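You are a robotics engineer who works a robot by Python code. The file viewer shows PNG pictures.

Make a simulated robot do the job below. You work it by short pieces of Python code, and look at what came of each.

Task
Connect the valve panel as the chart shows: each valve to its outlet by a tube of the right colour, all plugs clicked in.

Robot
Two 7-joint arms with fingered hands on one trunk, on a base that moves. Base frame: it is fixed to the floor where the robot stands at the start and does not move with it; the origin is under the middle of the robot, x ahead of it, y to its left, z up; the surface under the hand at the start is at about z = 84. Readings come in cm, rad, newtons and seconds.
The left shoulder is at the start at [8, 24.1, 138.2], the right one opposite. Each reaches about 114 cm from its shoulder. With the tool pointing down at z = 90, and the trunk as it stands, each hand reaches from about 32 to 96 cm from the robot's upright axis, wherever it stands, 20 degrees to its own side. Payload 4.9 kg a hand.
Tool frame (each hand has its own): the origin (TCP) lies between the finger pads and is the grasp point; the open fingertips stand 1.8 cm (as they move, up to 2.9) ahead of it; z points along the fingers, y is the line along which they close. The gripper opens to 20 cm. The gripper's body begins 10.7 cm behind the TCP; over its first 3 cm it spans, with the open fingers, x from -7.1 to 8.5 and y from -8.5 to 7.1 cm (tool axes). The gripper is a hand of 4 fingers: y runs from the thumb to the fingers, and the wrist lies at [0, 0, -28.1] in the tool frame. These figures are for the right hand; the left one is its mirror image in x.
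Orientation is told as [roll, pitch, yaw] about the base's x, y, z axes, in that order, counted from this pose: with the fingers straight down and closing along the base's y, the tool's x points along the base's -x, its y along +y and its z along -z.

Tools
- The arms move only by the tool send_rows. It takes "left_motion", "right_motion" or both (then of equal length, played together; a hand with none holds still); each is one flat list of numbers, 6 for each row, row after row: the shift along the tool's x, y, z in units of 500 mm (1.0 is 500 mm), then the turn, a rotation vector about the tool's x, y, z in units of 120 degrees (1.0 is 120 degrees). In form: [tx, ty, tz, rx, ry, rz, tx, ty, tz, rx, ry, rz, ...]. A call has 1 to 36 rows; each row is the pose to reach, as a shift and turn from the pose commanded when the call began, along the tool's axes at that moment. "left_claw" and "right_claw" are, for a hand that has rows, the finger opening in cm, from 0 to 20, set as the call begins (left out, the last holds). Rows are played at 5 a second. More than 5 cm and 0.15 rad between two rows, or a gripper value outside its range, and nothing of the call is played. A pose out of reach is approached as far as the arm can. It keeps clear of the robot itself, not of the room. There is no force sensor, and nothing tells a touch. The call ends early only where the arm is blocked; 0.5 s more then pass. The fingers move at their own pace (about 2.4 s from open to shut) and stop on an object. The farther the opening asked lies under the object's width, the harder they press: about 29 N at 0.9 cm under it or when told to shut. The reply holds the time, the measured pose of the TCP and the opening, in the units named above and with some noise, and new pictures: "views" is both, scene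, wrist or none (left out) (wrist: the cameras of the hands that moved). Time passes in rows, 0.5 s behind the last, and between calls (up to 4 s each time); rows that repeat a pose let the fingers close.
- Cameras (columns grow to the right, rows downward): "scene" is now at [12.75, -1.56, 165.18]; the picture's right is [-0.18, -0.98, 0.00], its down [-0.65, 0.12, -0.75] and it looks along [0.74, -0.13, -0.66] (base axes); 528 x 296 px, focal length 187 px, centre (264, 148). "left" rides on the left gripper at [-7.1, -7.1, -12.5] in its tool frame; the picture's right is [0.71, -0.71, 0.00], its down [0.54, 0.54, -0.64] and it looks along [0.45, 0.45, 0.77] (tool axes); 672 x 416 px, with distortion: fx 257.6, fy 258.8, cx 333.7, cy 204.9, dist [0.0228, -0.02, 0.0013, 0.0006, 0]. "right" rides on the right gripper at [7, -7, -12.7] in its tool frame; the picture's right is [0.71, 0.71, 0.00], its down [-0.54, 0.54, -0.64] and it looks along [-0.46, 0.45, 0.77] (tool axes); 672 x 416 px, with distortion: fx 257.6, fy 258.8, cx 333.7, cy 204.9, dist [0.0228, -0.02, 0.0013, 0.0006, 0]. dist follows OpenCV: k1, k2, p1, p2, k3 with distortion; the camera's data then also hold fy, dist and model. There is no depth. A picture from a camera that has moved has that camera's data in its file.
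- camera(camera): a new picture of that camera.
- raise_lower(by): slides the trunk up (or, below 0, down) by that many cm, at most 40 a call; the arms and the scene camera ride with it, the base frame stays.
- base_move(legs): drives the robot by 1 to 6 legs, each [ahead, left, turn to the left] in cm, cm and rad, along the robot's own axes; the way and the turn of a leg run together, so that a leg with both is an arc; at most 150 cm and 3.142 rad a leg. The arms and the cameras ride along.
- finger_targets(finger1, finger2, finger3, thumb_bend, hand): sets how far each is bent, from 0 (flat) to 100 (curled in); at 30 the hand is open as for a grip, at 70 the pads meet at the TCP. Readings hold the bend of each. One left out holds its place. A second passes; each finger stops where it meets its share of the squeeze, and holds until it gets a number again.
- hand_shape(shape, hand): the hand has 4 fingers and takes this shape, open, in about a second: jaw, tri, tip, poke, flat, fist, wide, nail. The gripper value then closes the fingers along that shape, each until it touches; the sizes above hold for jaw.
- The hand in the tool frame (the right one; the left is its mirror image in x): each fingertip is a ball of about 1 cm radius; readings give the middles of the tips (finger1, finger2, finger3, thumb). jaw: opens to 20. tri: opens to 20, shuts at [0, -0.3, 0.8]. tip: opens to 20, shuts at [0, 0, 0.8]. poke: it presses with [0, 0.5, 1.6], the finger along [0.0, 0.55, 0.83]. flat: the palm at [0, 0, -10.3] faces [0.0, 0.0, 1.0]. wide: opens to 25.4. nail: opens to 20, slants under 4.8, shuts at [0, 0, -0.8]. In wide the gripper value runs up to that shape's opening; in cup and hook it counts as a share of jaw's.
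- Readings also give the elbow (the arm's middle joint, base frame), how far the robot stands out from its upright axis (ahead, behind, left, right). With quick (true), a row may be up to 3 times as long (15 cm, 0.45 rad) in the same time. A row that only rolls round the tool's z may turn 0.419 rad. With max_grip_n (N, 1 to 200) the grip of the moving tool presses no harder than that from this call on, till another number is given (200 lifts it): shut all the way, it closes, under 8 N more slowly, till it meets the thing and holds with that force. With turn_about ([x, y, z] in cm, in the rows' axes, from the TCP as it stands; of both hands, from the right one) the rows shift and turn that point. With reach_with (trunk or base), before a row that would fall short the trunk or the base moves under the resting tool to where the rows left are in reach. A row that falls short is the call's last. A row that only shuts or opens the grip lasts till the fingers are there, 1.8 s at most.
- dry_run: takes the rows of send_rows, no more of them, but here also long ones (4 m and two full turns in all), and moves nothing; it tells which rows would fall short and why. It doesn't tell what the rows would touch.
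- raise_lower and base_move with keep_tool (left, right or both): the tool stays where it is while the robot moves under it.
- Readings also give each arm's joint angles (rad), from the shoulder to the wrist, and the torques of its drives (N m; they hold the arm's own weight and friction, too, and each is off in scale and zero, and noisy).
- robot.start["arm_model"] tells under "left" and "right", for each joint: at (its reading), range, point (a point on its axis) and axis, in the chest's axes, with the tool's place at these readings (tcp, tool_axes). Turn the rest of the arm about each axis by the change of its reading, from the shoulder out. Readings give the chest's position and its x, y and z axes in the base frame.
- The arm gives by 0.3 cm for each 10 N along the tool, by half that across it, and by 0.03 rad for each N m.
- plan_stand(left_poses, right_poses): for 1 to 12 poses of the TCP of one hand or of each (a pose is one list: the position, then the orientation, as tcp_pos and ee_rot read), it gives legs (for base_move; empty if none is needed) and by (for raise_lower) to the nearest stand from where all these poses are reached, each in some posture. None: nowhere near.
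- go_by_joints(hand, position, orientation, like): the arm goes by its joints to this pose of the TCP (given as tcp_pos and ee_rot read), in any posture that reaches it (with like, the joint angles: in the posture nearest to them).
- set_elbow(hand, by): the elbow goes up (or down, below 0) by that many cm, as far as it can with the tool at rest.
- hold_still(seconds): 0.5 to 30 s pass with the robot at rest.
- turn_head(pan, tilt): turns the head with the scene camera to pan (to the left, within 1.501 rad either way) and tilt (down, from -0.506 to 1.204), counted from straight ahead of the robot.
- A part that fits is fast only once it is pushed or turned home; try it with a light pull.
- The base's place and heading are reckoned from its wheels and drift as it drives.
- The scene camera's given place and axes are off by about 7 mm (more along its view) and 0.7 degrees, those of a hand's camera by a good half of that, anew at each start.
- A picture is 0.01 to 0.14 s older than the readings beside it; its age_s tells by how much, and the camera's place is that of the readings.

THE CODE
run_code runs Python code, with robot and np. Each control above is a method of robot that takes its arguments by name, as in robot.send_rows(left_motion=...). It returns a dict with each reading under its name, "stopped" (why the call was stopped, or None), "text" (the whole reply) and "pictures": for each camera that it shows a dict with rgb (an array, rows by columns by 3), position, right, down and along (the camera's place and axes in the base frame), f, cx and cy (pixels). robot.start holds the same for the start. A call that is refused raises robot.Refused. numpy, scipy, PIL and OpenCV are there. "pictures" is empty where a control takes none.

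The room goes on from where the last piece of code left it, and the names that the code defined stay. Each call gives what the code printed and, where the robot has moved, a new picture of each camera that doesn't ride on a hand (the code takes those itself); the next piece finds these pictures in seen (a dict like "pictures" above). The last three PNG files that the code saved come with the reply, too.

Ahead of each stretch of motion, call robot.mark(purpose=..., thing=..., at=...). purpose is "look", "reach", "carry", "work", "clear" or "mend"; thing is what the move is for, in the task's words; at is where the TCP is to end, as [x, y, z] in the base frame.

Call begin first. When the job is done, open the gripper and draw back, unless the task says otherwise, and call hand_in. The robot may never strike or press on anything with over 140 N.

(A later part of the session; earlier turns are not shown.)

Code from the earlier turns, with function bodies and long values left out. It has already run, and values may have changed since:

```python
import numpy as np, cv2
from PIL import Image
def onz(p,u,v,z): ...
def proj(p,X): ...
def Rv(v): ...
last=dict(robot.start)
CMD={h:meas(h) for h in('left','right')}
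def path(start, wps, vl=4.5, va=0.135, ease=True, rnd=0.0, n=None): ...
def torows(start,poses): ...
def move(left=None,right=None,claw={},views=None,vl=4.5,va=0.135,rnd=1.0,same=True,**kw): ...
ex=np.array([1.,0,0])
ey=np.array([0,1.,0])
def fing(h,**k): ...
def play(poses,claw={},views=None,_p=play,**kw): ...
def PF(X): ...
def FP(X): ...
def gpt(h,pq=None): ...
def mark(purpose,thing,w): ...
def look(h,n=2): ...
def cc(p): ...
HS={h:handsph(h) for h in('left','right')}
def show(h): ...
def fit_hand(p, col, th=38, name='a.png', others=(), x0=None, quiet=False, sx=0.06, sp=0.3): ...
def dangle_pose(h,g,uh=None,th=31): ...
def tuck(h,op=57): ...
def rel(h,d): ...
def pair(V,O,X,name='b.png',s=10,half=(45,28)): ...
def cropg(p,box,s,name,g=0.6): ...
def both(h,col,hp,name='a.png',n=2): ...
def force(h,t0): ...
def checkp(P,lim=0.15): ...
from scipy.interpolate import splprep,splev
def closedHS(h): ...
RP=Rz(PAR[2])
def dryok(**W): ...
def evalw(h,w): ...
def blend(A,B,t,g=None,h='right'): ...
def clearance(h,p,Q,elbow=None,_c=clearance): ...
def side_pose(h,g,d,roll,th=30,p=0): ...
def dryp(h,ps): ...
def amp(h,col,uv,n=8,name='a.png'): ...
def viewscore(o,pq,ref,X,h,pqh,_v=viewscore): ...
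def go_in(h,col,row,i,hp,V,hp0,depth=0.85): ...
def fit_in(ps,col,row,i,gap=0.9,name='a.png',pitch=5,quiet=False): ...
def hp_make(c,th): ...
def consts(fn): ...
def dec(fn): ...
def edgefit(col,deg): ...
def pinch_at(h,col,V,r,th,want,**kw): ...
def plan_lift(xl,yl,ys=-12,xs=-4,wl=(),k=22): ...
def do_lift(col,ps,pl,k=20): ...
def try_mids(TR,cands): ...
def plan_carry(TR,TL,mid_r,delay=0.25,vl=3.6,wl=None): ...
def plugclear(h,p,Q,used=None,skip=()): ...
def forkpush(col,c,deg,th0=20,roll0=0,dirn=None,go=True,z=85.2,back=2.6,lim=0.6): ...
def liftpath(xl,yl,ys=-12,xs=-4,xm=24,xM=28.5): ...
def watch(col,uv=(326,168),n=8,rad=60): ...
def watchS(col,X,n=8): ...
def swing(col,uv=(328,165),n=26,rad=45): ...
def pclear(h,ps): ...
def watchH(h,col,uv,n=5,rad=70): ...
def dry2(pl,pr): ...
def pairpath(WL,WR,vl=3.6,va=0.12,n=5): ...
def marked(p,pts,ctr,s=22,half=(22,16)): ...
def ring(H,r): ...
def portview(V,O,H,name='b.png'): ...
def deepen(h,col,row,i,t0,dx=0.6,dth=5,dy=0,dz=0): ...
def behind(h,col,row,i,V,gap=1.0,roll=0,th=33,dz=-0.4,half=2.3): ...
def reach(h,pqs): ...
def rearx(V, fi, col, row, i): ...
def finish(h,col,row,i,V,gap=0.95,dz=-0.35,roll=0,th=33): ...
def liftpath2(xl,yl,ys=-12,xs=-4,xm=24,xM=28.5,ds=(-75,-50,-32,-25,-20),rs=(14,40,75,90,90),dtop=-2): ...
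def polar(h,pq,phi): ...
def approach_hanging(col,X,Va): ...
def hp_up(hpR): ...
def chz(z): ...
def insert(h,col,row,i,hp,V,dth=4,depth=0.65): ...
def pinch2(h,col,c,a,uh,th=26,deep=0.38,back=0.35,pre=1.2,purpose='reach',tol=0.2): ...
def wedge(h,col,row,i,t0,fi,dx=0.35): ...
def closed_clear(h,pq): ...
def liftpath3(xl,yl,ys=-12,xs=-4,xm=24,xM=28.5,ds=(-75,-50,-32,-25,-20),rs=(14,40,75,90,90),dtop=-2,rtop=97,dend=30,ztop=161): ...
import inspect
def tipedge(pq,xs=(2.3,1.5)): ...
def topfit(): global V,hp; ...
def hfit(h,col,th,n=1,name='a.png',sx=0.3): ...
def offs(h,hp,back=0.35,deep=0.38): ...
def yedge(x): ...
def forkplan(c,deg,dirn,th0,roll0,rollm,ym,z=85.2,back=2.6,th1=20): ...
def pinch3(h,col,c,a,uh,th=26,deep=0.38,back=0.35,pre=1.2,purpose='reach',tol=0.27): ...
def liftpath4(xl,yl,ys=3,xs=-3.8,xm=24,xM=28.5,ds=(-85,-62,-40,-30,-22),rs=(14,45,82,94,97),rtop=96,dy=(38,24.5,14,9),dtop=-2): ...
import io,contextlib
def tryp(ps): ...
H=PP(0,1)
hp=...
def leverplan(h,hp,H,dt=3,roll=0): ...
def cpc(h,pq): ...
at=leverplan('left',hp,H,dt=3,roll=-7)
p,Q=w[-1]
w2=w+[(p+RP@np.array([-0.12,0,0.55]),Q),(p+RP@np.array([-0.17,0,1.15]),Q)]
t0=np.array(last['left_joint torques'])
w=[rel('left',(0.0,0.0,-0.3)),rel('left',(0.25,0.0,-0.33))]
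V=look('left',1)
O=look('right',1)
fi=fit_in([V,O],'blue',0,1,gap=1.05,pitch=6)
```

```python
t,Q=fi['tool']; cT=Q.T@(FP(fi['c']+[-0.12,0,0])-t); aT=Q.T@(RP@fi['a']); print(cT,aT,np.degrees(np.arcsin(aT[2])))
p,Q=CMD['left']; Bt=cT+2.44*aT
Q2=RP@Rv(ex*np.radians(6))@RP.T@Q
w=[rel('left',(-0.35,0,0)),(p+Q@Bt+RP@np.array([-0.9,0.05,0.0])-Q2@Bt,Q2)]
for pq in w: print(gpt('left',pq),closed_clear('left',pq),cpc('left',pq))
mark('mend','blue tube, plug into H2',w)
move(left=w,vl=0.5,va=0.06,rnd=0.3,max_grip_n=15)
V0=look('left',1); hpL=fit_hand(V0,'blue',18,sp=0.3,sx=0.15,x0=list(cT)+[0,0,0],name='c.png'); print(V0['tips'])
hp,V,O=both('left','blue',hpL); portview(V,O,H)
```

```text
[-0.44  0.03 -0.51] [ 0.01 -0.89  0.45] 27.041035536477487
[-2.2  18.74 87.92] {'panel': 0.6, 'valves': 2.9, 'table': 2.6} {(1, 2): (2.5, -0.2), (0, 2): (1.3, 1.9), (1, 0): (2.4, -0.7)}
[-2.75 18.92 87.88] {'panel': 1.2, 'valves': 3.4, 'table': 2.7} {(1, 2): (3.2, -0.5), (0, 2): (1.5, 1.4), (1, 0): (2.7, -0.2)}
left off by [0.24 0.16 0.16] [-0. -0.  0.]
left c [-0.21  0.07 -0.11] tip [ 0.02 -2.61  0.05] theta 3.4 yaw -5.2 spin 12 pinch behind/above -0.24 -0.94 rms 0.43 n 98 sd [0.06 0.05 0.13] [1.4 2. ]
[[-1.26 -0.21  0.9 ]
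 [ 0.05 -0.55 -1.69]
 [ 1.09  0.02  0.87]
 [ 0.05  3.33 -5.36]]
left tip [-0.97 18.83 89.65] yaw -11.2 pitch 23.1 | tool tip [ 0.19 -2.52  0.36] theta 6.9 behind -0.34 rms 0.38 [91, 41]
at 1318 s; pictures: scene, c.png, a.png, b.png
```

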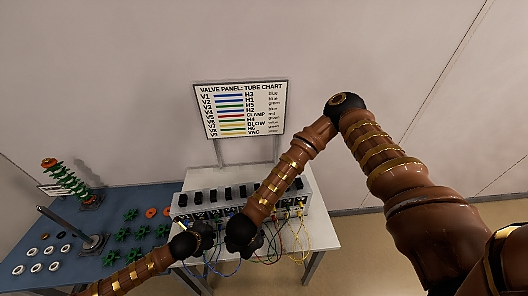

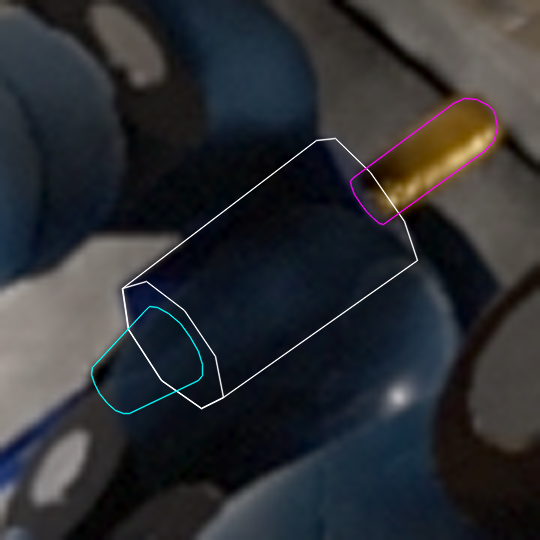

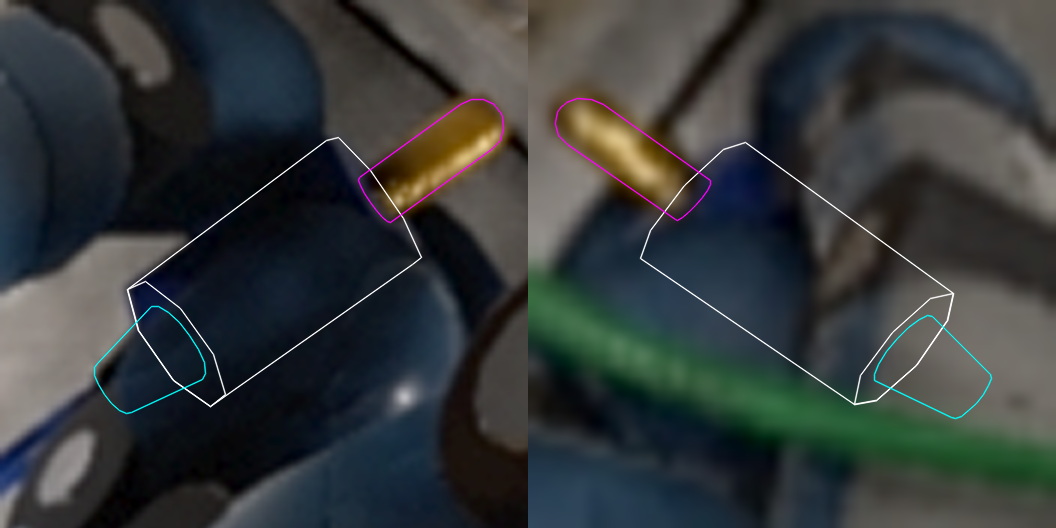

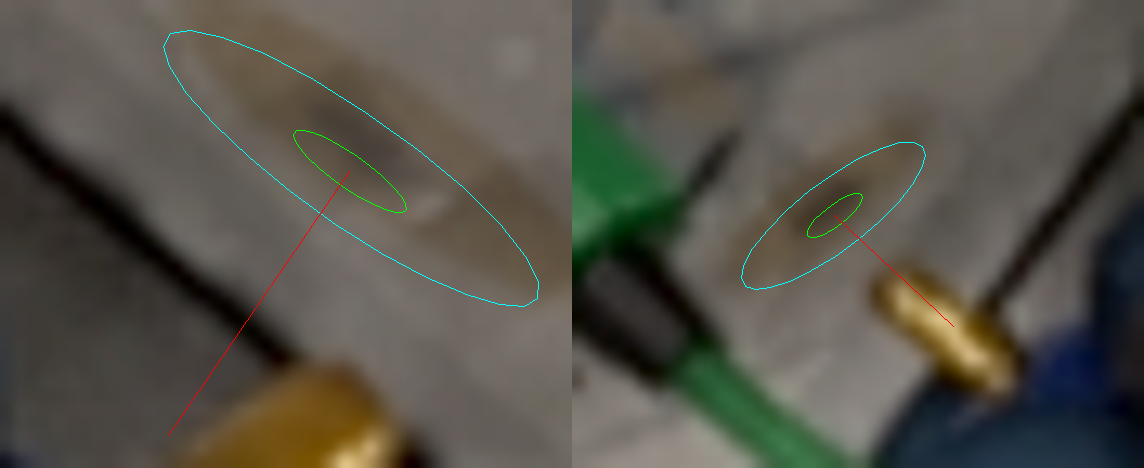

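```python
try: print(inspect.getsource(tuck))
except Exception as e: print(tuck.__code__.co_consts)
print(last['left_bend'],last['left_fingertips'])
print(HS['left'].round(1).tolist())
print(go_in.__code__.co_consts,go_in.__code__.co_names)
Image.fromarray((255*(V['rgb']/255.)**0.55).astype(np.uint8)).resize((1344,832)).save('b.png')
```

```text
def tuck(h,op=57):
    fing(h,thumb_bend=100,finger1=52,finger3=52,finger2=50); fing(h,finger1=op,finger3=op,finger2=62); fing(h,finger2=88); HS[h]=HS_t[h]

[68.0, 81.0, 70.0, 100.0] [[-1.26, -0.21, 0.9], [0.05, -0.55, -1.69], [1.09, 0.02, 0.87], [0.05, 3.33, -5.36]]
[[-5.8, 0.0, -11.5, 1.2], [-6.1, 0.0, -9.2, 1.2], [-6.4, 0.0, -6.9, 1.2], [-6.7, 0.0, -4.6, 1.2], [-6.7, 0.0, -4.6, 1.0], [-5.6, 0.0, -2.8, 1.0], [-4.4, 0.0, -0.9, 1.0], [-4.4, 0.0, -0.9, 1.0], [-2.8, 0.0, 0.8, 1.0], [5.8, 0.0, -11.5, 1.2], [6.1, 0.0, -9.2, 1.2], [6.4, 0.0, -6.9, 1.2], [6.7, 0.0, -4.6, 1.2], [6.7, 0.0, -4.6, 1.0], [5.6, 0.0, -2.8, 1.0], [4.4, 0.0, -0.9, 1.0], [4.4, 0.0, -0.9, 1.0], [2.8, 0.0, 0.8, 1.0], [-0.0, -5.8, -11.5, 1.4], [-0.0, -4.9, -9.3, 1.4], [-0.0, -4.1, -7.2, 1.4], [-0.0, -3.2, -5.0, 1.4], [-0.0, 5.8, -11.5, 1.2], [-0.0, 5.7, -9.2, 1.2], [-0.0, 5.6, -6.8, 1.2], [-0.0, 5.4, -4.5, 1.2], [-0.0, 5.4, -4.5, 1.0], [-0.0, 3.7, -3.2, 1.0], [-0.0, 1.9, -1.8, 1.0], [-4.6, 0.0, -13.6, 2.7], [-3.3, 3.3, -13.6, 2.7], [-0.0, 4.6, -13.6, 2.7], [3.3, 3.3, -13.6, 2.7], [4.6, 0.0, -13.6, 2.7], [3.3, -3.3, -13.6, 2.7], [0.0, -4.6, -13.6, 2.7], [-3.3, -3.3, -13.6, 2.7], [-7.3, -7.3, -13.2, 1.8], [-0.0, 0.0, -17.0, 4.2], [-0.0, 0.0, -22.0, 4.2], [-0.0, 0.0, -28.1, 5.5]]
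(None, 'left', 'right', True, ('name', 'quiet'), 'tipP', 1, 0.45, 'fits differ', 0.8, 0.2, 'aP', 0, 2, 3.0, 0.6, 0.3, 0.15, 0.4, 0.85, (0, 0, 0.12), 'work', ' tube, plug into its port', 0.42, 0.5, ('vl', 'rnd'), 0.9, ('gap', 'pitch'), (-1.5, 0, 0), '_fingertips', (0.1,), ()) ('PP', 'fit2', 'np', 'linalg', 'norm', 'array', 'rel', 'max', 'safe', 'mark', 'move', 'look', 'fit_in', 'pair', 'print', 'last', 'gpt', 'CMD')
at 1318 s; pictures: b.png
```

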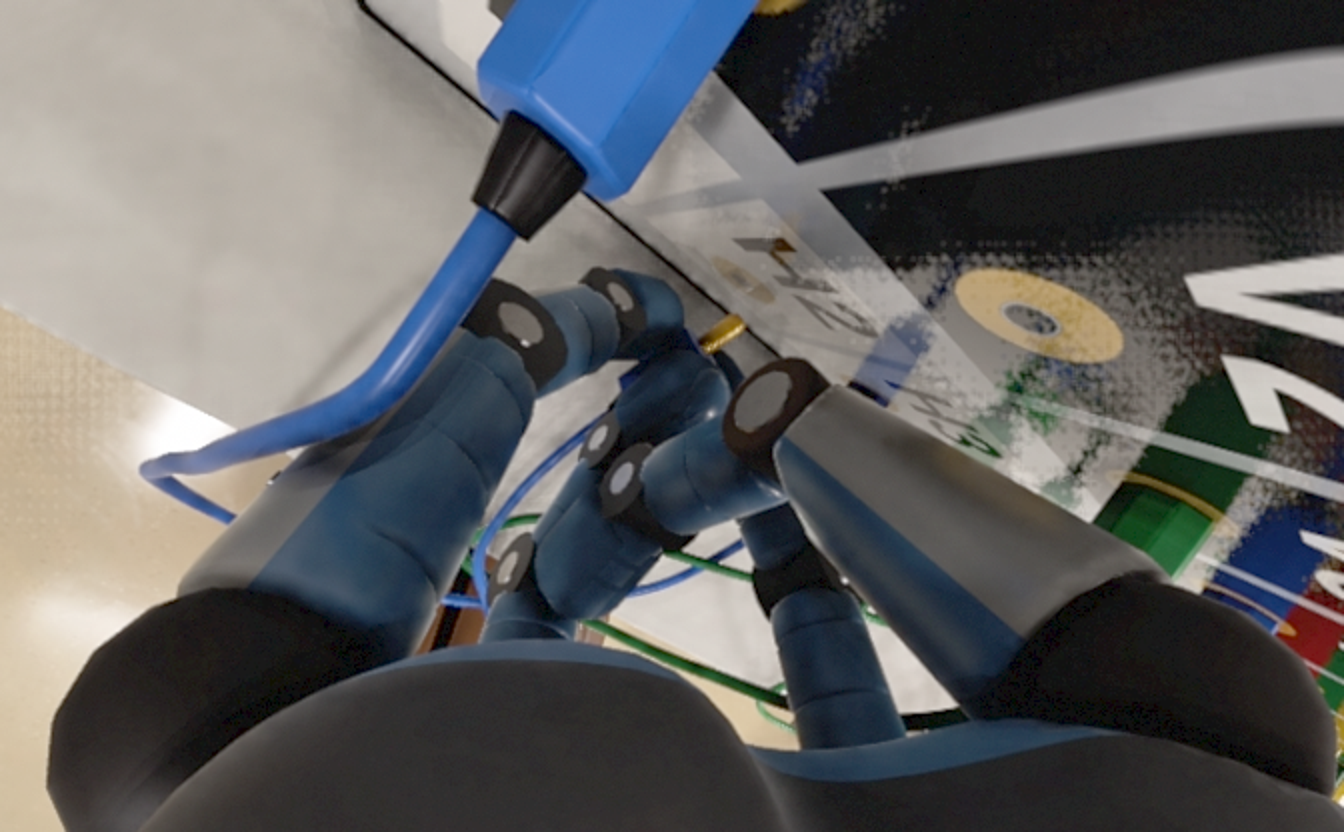

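```python
mark('mend','blue tube, its plug',[CMD['left']])
fing('left',finger2=79.5)
fing('left',finger1=68,finger3=68,finger2=78.5)
V0=look('left',1); O=look('right',1)
pair(V0,O,H+[-2.5,0,0])
hpL=fit_hand(V0,'blue',10,sp=0.3,sx=0.15,x0=[-0.1,0.1,0.3,0,0,0],name='a.png')
```

```text
left [67.0, 79.0, 69.0, 100.0] [[-1.45, -0.35, 1.04], [-0.01, -0.18, -1.29], [1.13, -0.16, 0.93], [0.05, 3.37, -5.35]] 6.01
left [68.0, 76.0, 68.0, 100.0] [[-1.48, -0.01, 0.78], [-0.02, 0.06, -0.47], [1.45, 0.07, 0.78], [-0.03, 3.3, -5.11]] 5.47
left c [-0.02  2.21  0.7 ] tip [-0.02 -0.45  1.17] theta 10.0 yaw -0.0 spin 0 pinch behind/above -2.16 0.3 rms 0.0 n 5 sd [0.38 0.12 0.7 ] [ 8.6 17.2]
at 1321 s; pictures: scene, b.png, a.png
```

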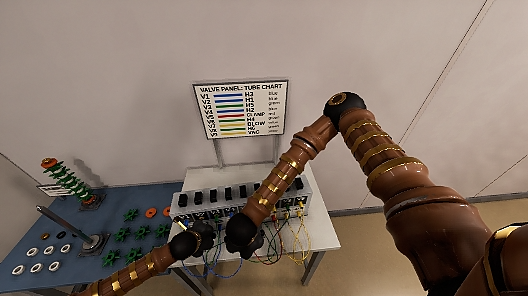

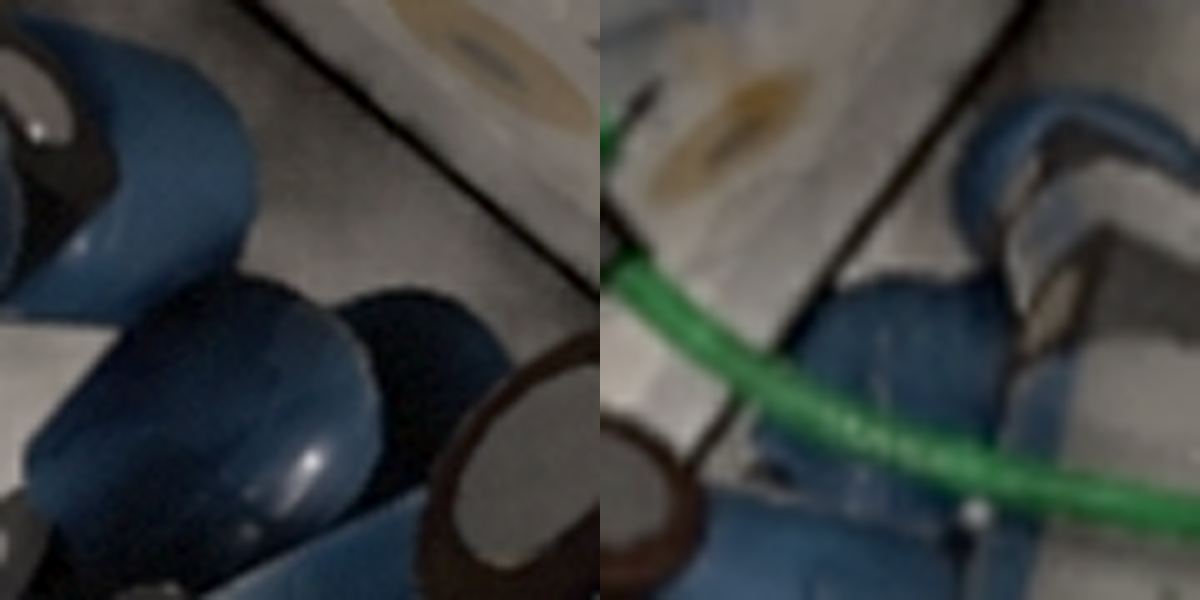

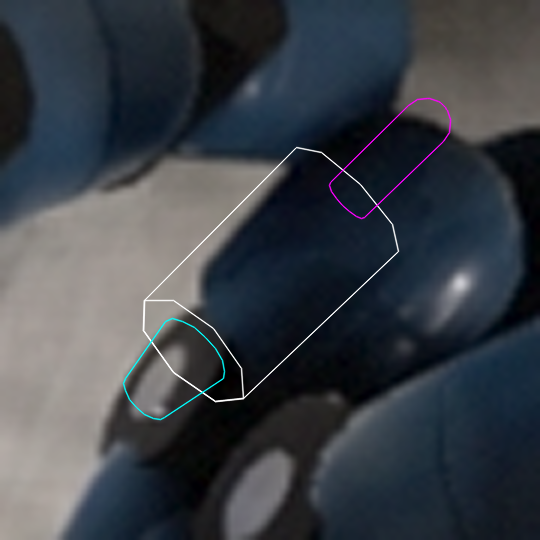

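```python
V=look('left',2); O=look('right',2)
Image.fromarray((255*(V['rgb']/255.)**0.6).astype(np.uint8)).resize((1344,832)).save('a.png')
Image.fromarray((255*(O['rgb']/255.)**0.7).astype(np.uint8)).resize((1344,832)).save('b.png')
S=robot.camera(camera='scene')['pictures']['scene']
cropg(S,(150,190,310,296),7,'c.png',g=0.8)
```

```text
at 1321 s; pictures: a.png, b.png, c.png
```

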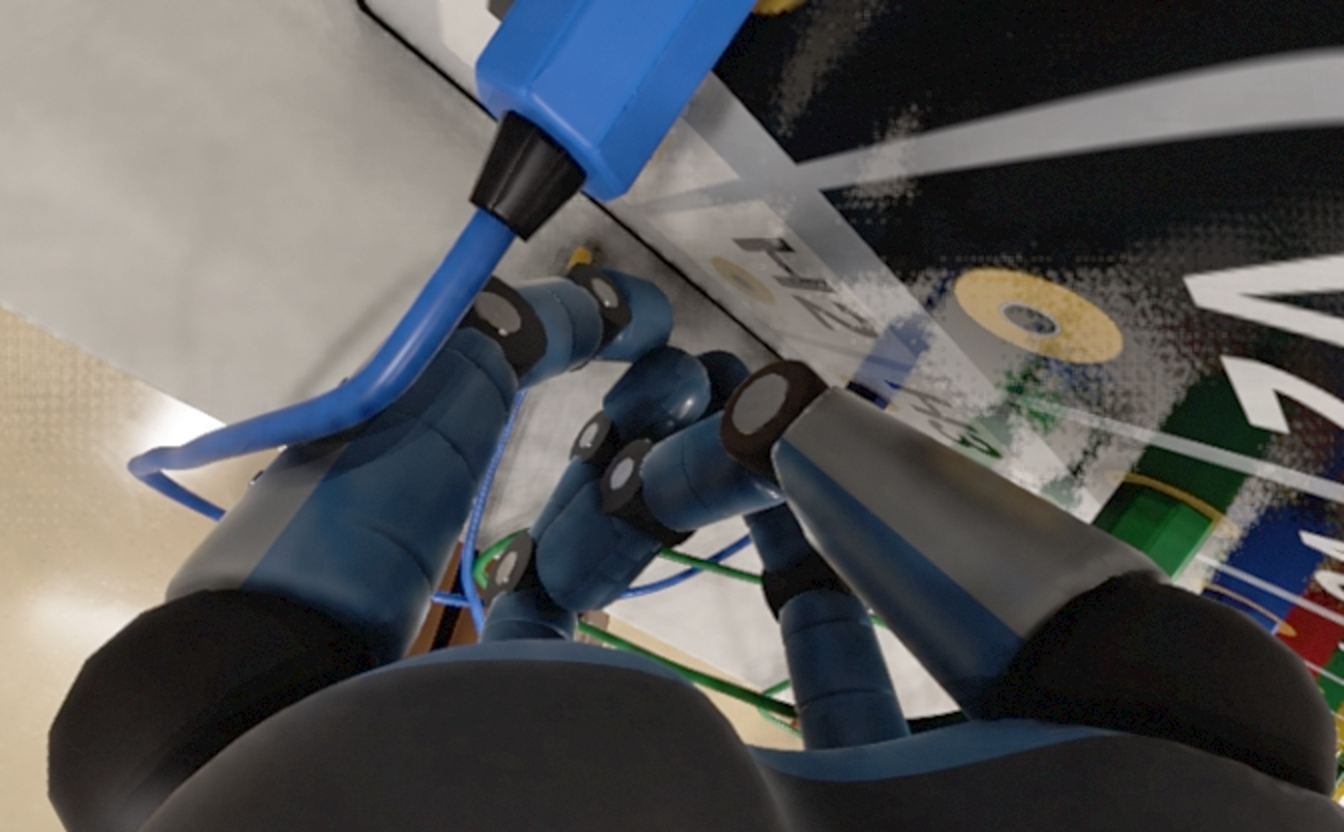

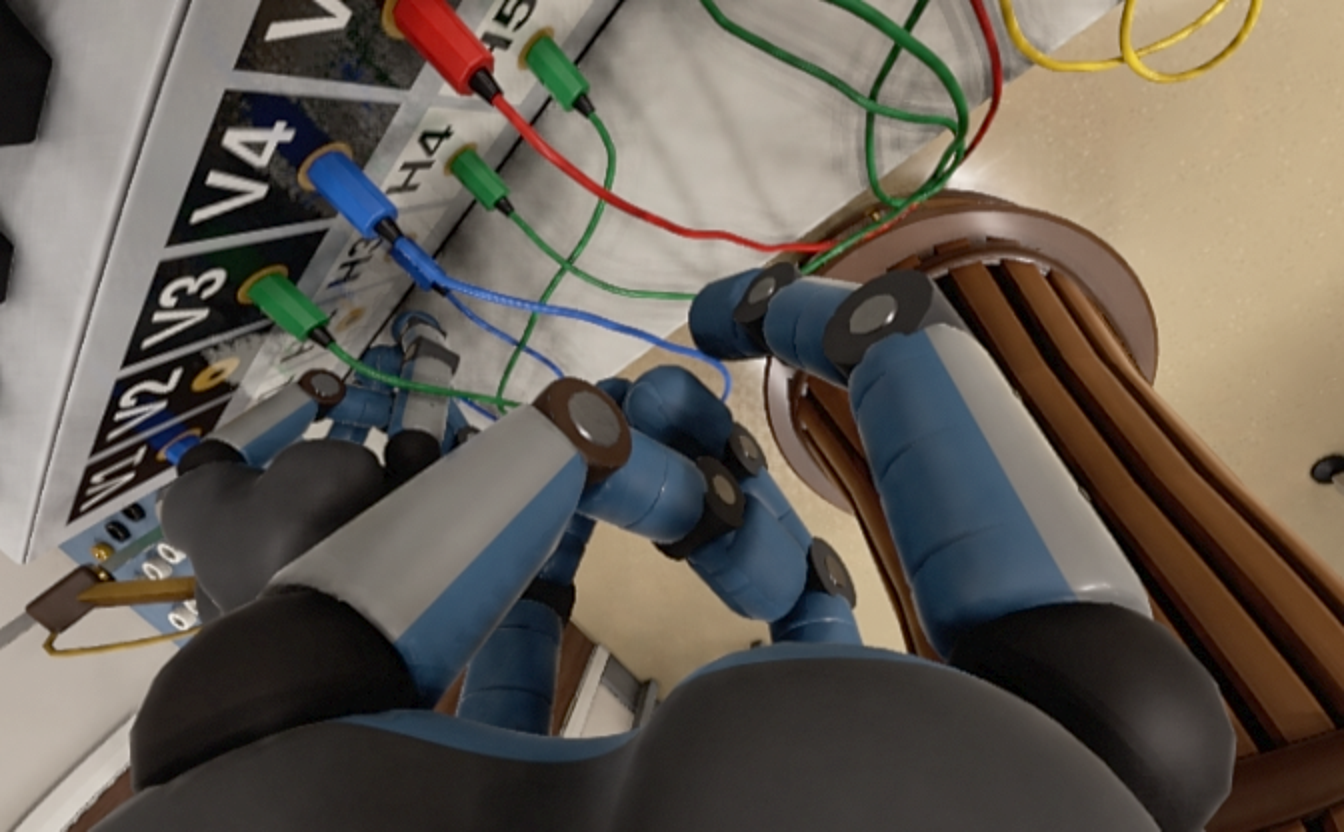

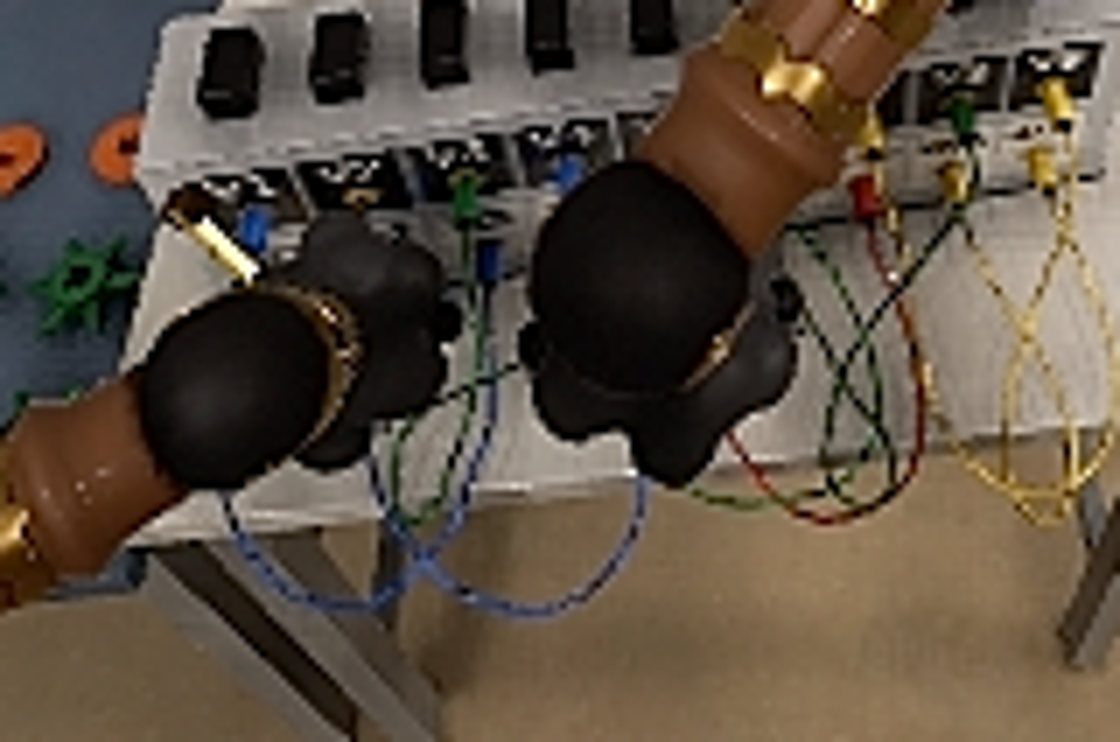

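```python
B=CMD['left']; gB=gpt('left',B)
TL=dangle_pose('left',(-15.5,23,104.5),th=28)
w=[blend(B,TL,0.0,g=gB+[-2.8,0.2,4.5],h='left'),blend(B,TL,0.12,g=(-10,19.8,102),h='left'),blend(B,TL,0.7,g=(-14,22,105.5),h='left'),TL]
pl=path(B,w,3.6,0.12,rnd=1.0)
ok=checkp({'left':pl},0.5) and dryp('left',pl); print(ok,pclear('left',pl))
if ok:
    mark('mend','blue tube, its plug',pl)
    fing('left',finger2=88)
    play({'left':pl[:7]},max_grip_n=15)
    V1_=look('left',2)
    play({'left':pl[7:]},max_grip_n=15)
    fing('left',finger1=62.5,finger3=62.5)
    V=look('left',2); O=look('right',2); S=robot.camera(camera='scene')['pictures']['scene']
    Image.fromarray(np.vstack([(255*(p_['rgb']/255.)**0.7).astype(np.uint8) for p_ in (V1_,V)])).resize((1008,1248)).save('a.png')
    Image.fromarray((255*(O['rgb']/255.)**0.7).astype(np.uint8)).resize((1344,832)).save('b.png')
    cropg(S,(150,190,310,296),7,'c.png',g=0.8)
```

```text
left 22 rows {'panel': 2.2, 'valves': 4.3, 'table': 4.2} unreach []
hands gap 3.6 max grip dist 22.5
True {(1, 2): (3.3, -0.2), (0, 2): (1.6, 1.5), (1, 0): (2.6, -0.7)}
left [68.0, 79.0, 68.0, 100.0] [[-1.48, -0.01, 0.78], [0.08, -0.4, -1.2], [1.53, -0.01, 0.83], [-0.07, 3.28, -5.29]] 5.54
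left [63.0, 81.0, 63.0, 100.0] [[-2.76, -0.01, 0.8], [-0.02, -0.63, -1.56], [2.71, -0.01, 0.78], [0.04, 3.25, -5.37]] 5.98
at 1329 s; pictures: scene, a.png, b.png, c.png
```

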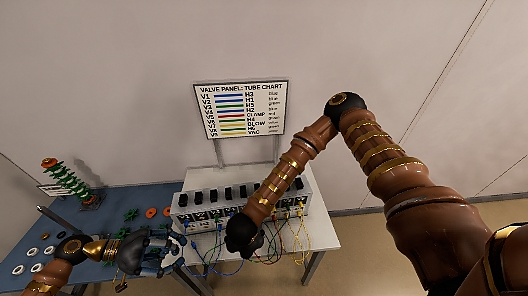

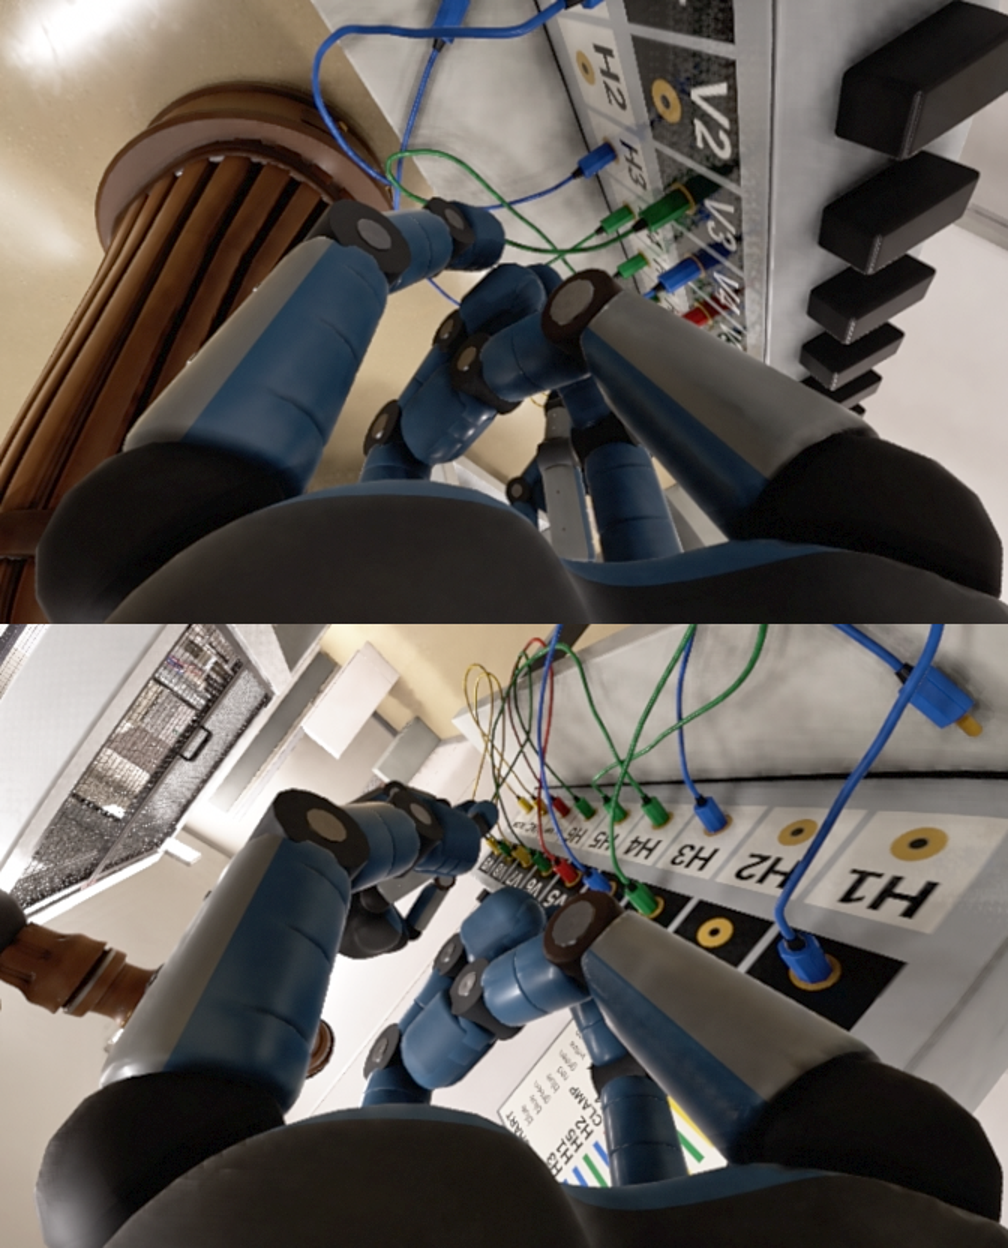

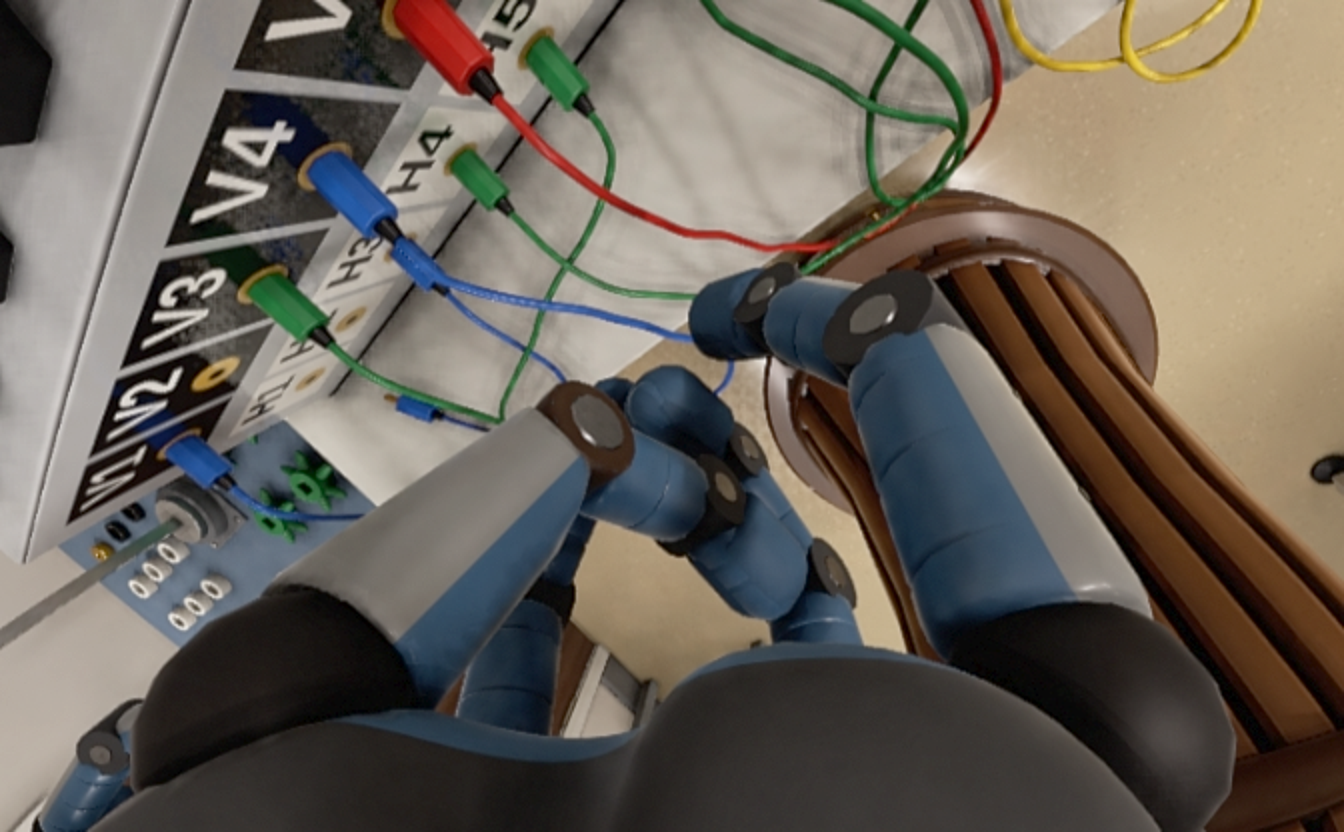

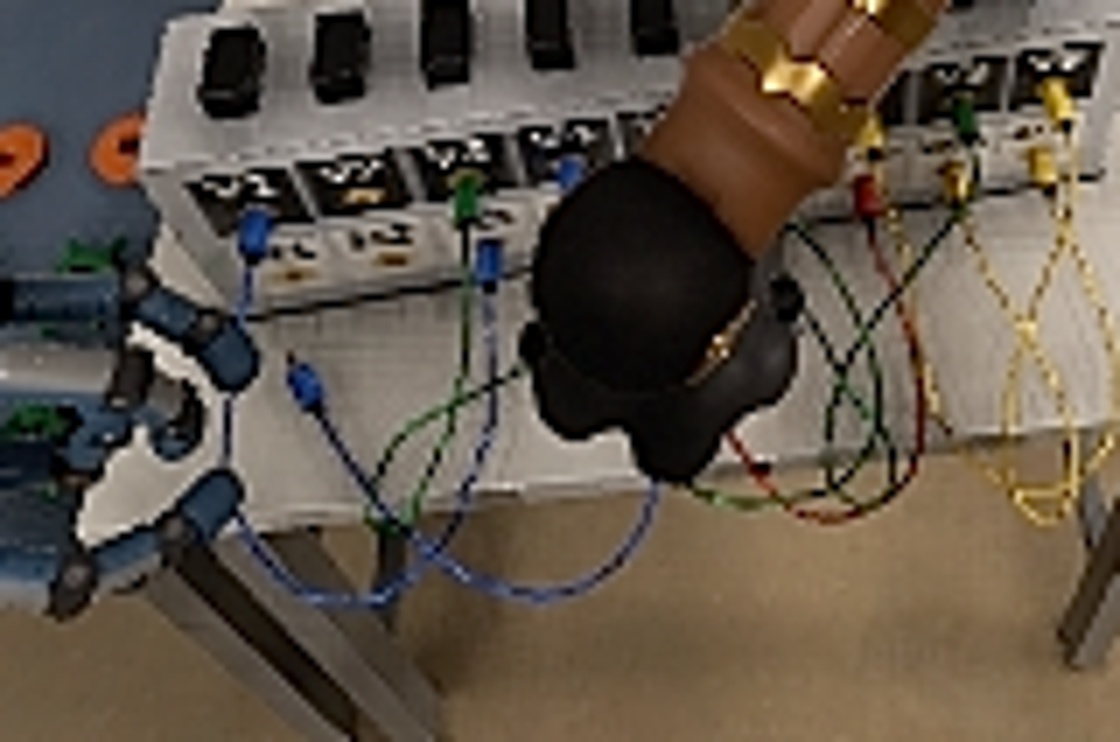

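```python
sc=np.array([(655,485),(650,515),(635,545),(615,568),(585,588),(545,598),(505,594),(470,580),(440,560),(415,540),(385,510),(355,465),(320,412)])/7+[150,190]
tck,_=splprep(sc.T,s=0.05); SC=np.array(splev(np.linspace(0,1,200),tck)).T
def rayd(cam,u,v):
    X=onz(cam,u,v,cam['position'][2]-10); d=X-cam['position']; return d/np.linalg.norm(d)
RS=np.array([rayd(S,*q) for q in SC])
def cross_(cam,uv):
    d=rayd(cam,*uv); o=cam['position']; n=np.cross(d,RS); n/=np.linalg.norm(n,axis=1)[:,None]; e=n@(S['position']-o); out=[]
    for k in np.where(e[:-1]*e[1:]<0)[0]:
        t=np.linalg.lstsq(np.c_[d,-RS[k]],S['position']-o,rcond=None)[0]; out.append((k,PF(o+d*t[0]).round(1)))
    return out
for uv in [(640,325),(690,340),(732,368),(718,390)]: print(uv,cross_(cc(O),np.array(uv)/2))
for uv in [(435,285),(458,303),(400,185),(412,120),(430,60)]: print('L',uv,cross_(cc(V1_),np.array(uv)/1.5))
for z in (84.5,82,80): print(z,[PF(onz(S,*SC[k],z)).round(1)[:2].tolist() for k in range(0,200,22)])
cropg(V1_,(190,0,400,220),5,'a.png',g=0.7)
```

```text
(640, 325) [(np.int64(95), array([-13. ,  15.1,  66.5]))]
(690, 340) [(np.int64(65), array([-16.4,   9.4,  74. ]))]
(732, 368) [(np.int64(39), array([-18.2,   5. ,  83.4]))]
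(718, 390) [(np.int64(54), array([-18.9,   6.9,  83.2]))]
L (435, 285) [(np.int64(57), array([-19. ,   7.3,  83.2])), (np.int64(172), array([-15.1,  17.6,  97.3]))]
L (458, 303) [(np.int64(35), array([-18.3,   4.5,  84.3])), (np.int64(191), array([-14. ,  18.1, 100.4]))]
L (400, 185) []
L (412, 120) [(np.int64(90), array([-12.2,  14.9,  62.2])), (np.int64(138), array([-11.7,  19.1,  76.5]))]
L (430, 60) [(np.int64(58), array([-4.6, 12.3, 32.2])), (np.int64(172), array([-7.6, 22.3, 77.8]))]
84.5 [[-14.5, 2.2], [-17.1, 3.3], [-18.9, 5.5], [-19.4, 8.4], [-18.8, 11.4], [-17.2, 14.2], [-15.0, 16.8], [-12.6, 19.1], [-9.6, 21.0], [-6.6, 23.1]]
82 [[-13.6, 2.3], [-16.3, 3.4], [-18.1, 5.7], [-18.7, 8.6], [-18.1, 11.8], [-16.4, 14.6], [-14.2, 17.3], [-11.7, 19.6], [-8.6, 21.6], [-5.5, 23.8]]
80 [[-13.0, 2.4], [-15.7, 3.5], [-17.6, 5.8], [-18.1, 8.8], [-17.5, 12.0], [-15.8, 15.0], [-13.5, 17.7], [-10.9, 20.1], [-7.9, 22.1], [-4.7, 24.3]]
at 1329 s; pictures: a.png
```

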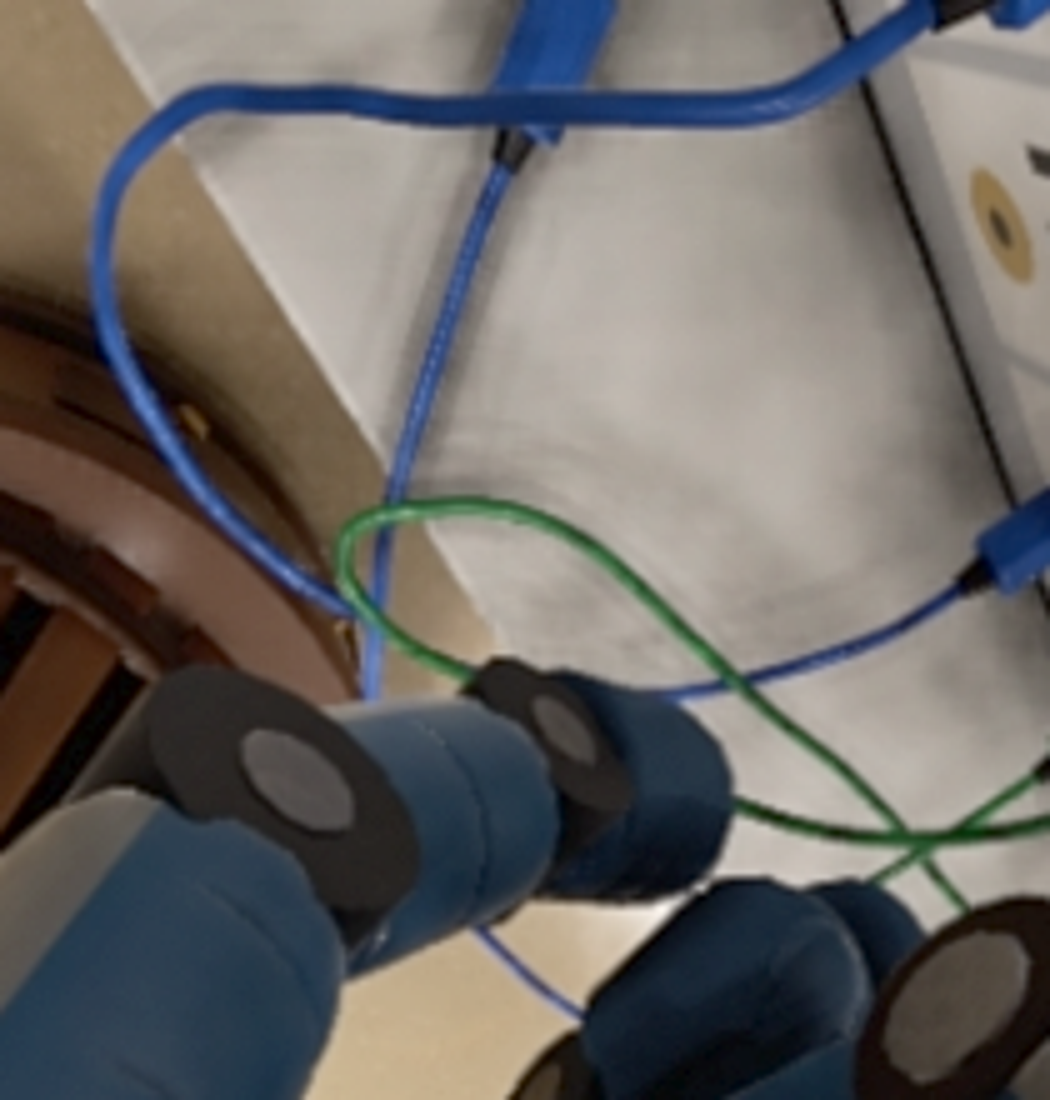

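```python
A=CMD['right']
R1=side_pose('right',(-19.1,7.3,87.5),-82,0,6)
R2=side_pose('right',(-19.1,7.3,81.7),-82,0,6)
w=[blend(A,R1,0.6,g=(-18.5,4.5,97)),R1]
pr=path(A,w,3.6,0.12,rnd=1.0)
allp=path(A,w+[R2,side_pose('right',(-23,11.5,88),-88,0,4),side_pose('right',(-22,11.5,101),-90,0,2),side_pose('right',(-18,11,118),-90,0,2)],3.6,0.12,rnd=1.0)
print(checkp({'right':allp},0.5),dryp('right',allp),len(allp))
for pq in (R1,R2): print({k:round(float(v),1) for k,v in clearance('right',*pq).items() if v<8})
print(robot.dry_run(right_motion=torows(A,allp[:36]))['text'][:400])
```

```text
right 26 rows {'table': 0.7} unreach []
hands gap 3.9 max grip dist 26.1
right hand would fall short: row 18, 19, 20, 21, 22, 23, 24, 25, 26, 27 (row 18: joint 6, 7 at its end (1 is at the shoulder); short by 0.8 cm and 0.0 rad; another posture of the arm reaches the last pose; with reach_with the robot looks for a place from which the rows are in reach)
right fingertips at the last pose, as now bent (base frame): [[72.9, 42.8, 118.2], [74.1, 40.9, 120.5], [75.9, 39.6,
True False 26
{'table': 3.1}
{'table': -0.3}
right hand would fall short: row 18, 19, 20, 21, 22, 23, 24, 25, 26 (row 18: joint 6, 7 at its end (1 is at the shoulder); short by 0.8 cm and 0.0 rad; another posture of the arm reaches the last pose; with reach_with the robot looks for a place from which the rows are in reach)
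right fingertips at the last pose, as now bent (base frame): [[72.9, 42.8, 118.2], [74.1, 40.9, 120.5], [75.9, 39.6, 118
at 1329 s; pictures: scene
```

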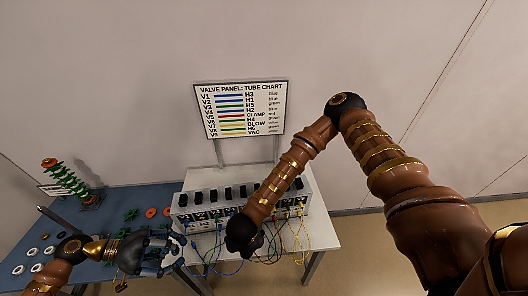

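```python
def ringpath(d1,r1,d2,r2,t=6,t2=2):
    R1=side_pose('right',(-19.1,7.3,87.5),d1,r1,t); R2=side_pose('right',(-19.1,7.3,81.9),d1,r1,t)
    up=[side_pose('right',(-23,11.5,88),d1,r1,t),side_pose('right',(-22,11.5,101),0.5*(d1+d2),0.5*(r1+r2),t2),side_pose('right',(-18,11,118),d2,r2,t2)]
    return [blend(A,R1,0.6,g=(-18.5,4.5,97)),R1],R2,up
for prm in [(-80,20,-80,30,6,2),(-75,20,-65,30,6,2),(-75,20,-50,25,6,2),(-75,20,-65,30,0,-10),(-70,20,-45,20,6,10)]:
    w,R2,up=ringpath(*prm); allp=path(A,w+[R2]+up,3.6,0.12,rnd=1.0)
    f=io.StringIO()
    with contextlib.redirect_stdout(f): ok=checkp({'right':allp},0.5)
    t=robot.dry_run(right_motion=torows(A,allp[:36]))['text']
    print(prm,ok,f.getvalue().replace('\n',' '),round(clearance('right',*R2)['table'],1),t[:120] if 'fall short' in t else 'REACH')
```

```text
(-80, 20, -80, 30, 6, 2) True right 26 rows {'table': 1.9} unreach [] hands gap 6.7 max grip dist 26.0  0.8 right hand would fall short: row 13, 14, 15, 16, 17, 18, 19, 20, 21, 22, 23, 24, 25, 26 (row 13: joint 5, 7 at its end (
(-75, 20, -65, 30, 6, 2) True right 25 rows {'table': 1.9} unreach [] hands gap 7.2 max grip dist 25.9  0.9 right hand would fall short: row 13, 14, 15, 16, 17, 18, 21, 22, 23, 24, 25 (row 13: joint 5, 7 at its end (1 is at the 
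(-75, 20, -50, 25, 6, 2) True right 25 rows {'table': 1.9} unreach [] hands gap 7.2 max grip dist 25.9  0.9 right hand would fall short: row 13, 14, 15, 16 (row 13: joint 5, 7 at its end (1 is at the shoulder); short by 2.7 cm a
(-75, 20, -65, 30, 0, -10) False right 25 rows {'table': 1.9} unreach [22, 24] hands gap 8.2 max grip dist 25.9  0.8 right hand would fall short: row 13, 14, 15, 16, 17, 24, 25 (row 13: joint 5, 7 at its end (1 is at the shoulder); short
(-70, 20, -45, 20, 6, 10) True right 24 rows {'table': 2.0} unreach [] hands gap 6.5 max grip dist 25.9  1.0 right hand would fall short: row 13, 14 (row 13: joint 5, 7 at its end (1 is at the shoulder); short by 0.8 cm and 0.017
at 1329 s; pictures: scene
```

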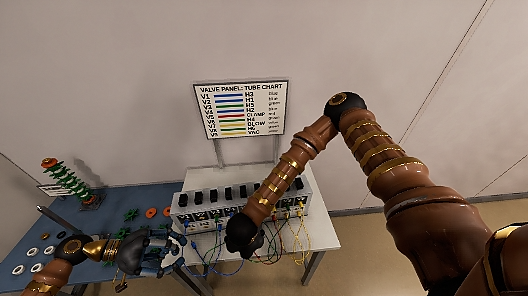

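```python
def ringpath(d1,r1,d2,r2,t=8,t2=10,g=(-18.7,5.8)):
    R1=side_pose('right',(g[0],g[1],88),d1,r1,t); R2=side_pose('right',(g[0],g[1],82.1),d1,r1,t)
    up=[side_pose('right',(-22,11,88.5),d1+5,r1*0.5,t),side_pose('right',(-21,11.5,101),0.5*(d1+d2),0.5*(r1+r2),t2),side_pose('right',(-14.5,13,118),d2,r2,t2)]
    return [blend(A,R1,0.6,g=(-17.5,3.8,97)),R1],R2,up
for prm in [(-62,12,-45,10,8,10),(-62,12,-45,20,12,15),(-55,12,-40,10,12,15)]:
    w,R2,up=ringpath(*prm); allp=path(A,w+[R2]+up,3.6,0.12,rnd=1.0)
    f=io.StringIO()
    with contextlib.redirect_stdout(f): ok=checkp({'right':allp},0.5)
    t=robot.dry_run(right_motion=torows(A,allp[:36]))['text']
    print(prm,ok,f.getvalue().replace('\n',' '),round(clearance('right',*R2)['table'],1),t[:120] if 'fall short' in t else 'REACH')
```

```text
(-62, 12, -45, 10, 8, 10) True right 23 rows {'table': 1.5} unreach [] hands gap 5.0 max grip dist 26.6  0.4 REACH
(-62, 12, -45, 20, 12, 15) True right 23 rows {'table': 1.5} unreach [] hands gap 4.9 max grip dist 26.6  0.4 REACH
(-55, 12, -40, 10, 12, 15) True right 22 rows {'table': 1.7} unreach [] hands gap 4.7 max grip dist 26.6  0.7 REACH
at 1329 s; pictures: scene
```

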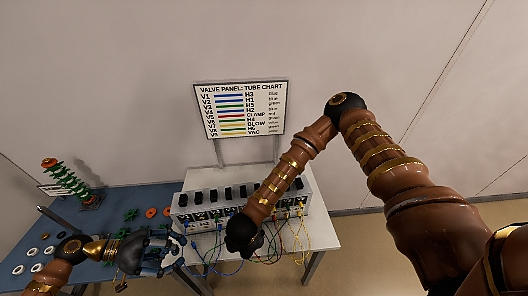

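```python
w,R2,up=ringpath(-60,13,-45,10,10,12)
pr=path(A,w,3.6,0.12,rnd=1.0)
assert checkp({'right':pr},0.5) and dryp('right',pr)
mark('mend','blue tube, its loop',pr)
play({'right':pr},max_grip_n=15)
O2=look('right',2)
im=Image.fromarray((255*(O2['rgb']/255.)**0.8).astype(np.uint8)).resize((1344,832)); from PIL import ImageDraw
d=ImageDraw.Draw(im)
for X in [(-18.2,5.0,83.4),(-18.9,6.9,83.2),(-18.3,4.5,84.3),(-19,7.3,83.2),(-18.7,5.8,83.3)]:
    u,v=proj(cc(O2),FP(np.array(X)))[0]*2; d.ellipse([u-4,v-4,u+4,v+4],outline='red')
im.save('b.png'); show('right')
```

```text
right 10 rows {'table': 4.1} unreach []
hands gap 9.2 max grip dist 24.0
right off by [-0.3  -0.07  0.16] [ 0.01 -0.    0.  ]
right grip [-18.86   5.54  88.16] q [ 0.35  0.96 -2.08  2.11 -2.59  1.66  3.01] elbow [-14.46 -32.88 121.11] tips [[2.17, -0.06, 0.84], [-0.01, -0.5, -1.62], [-2.2, -0.04, 0.81], [-0.03, 3.27, -5.42]]
at 1331 s; pictures: scene, b.png
```

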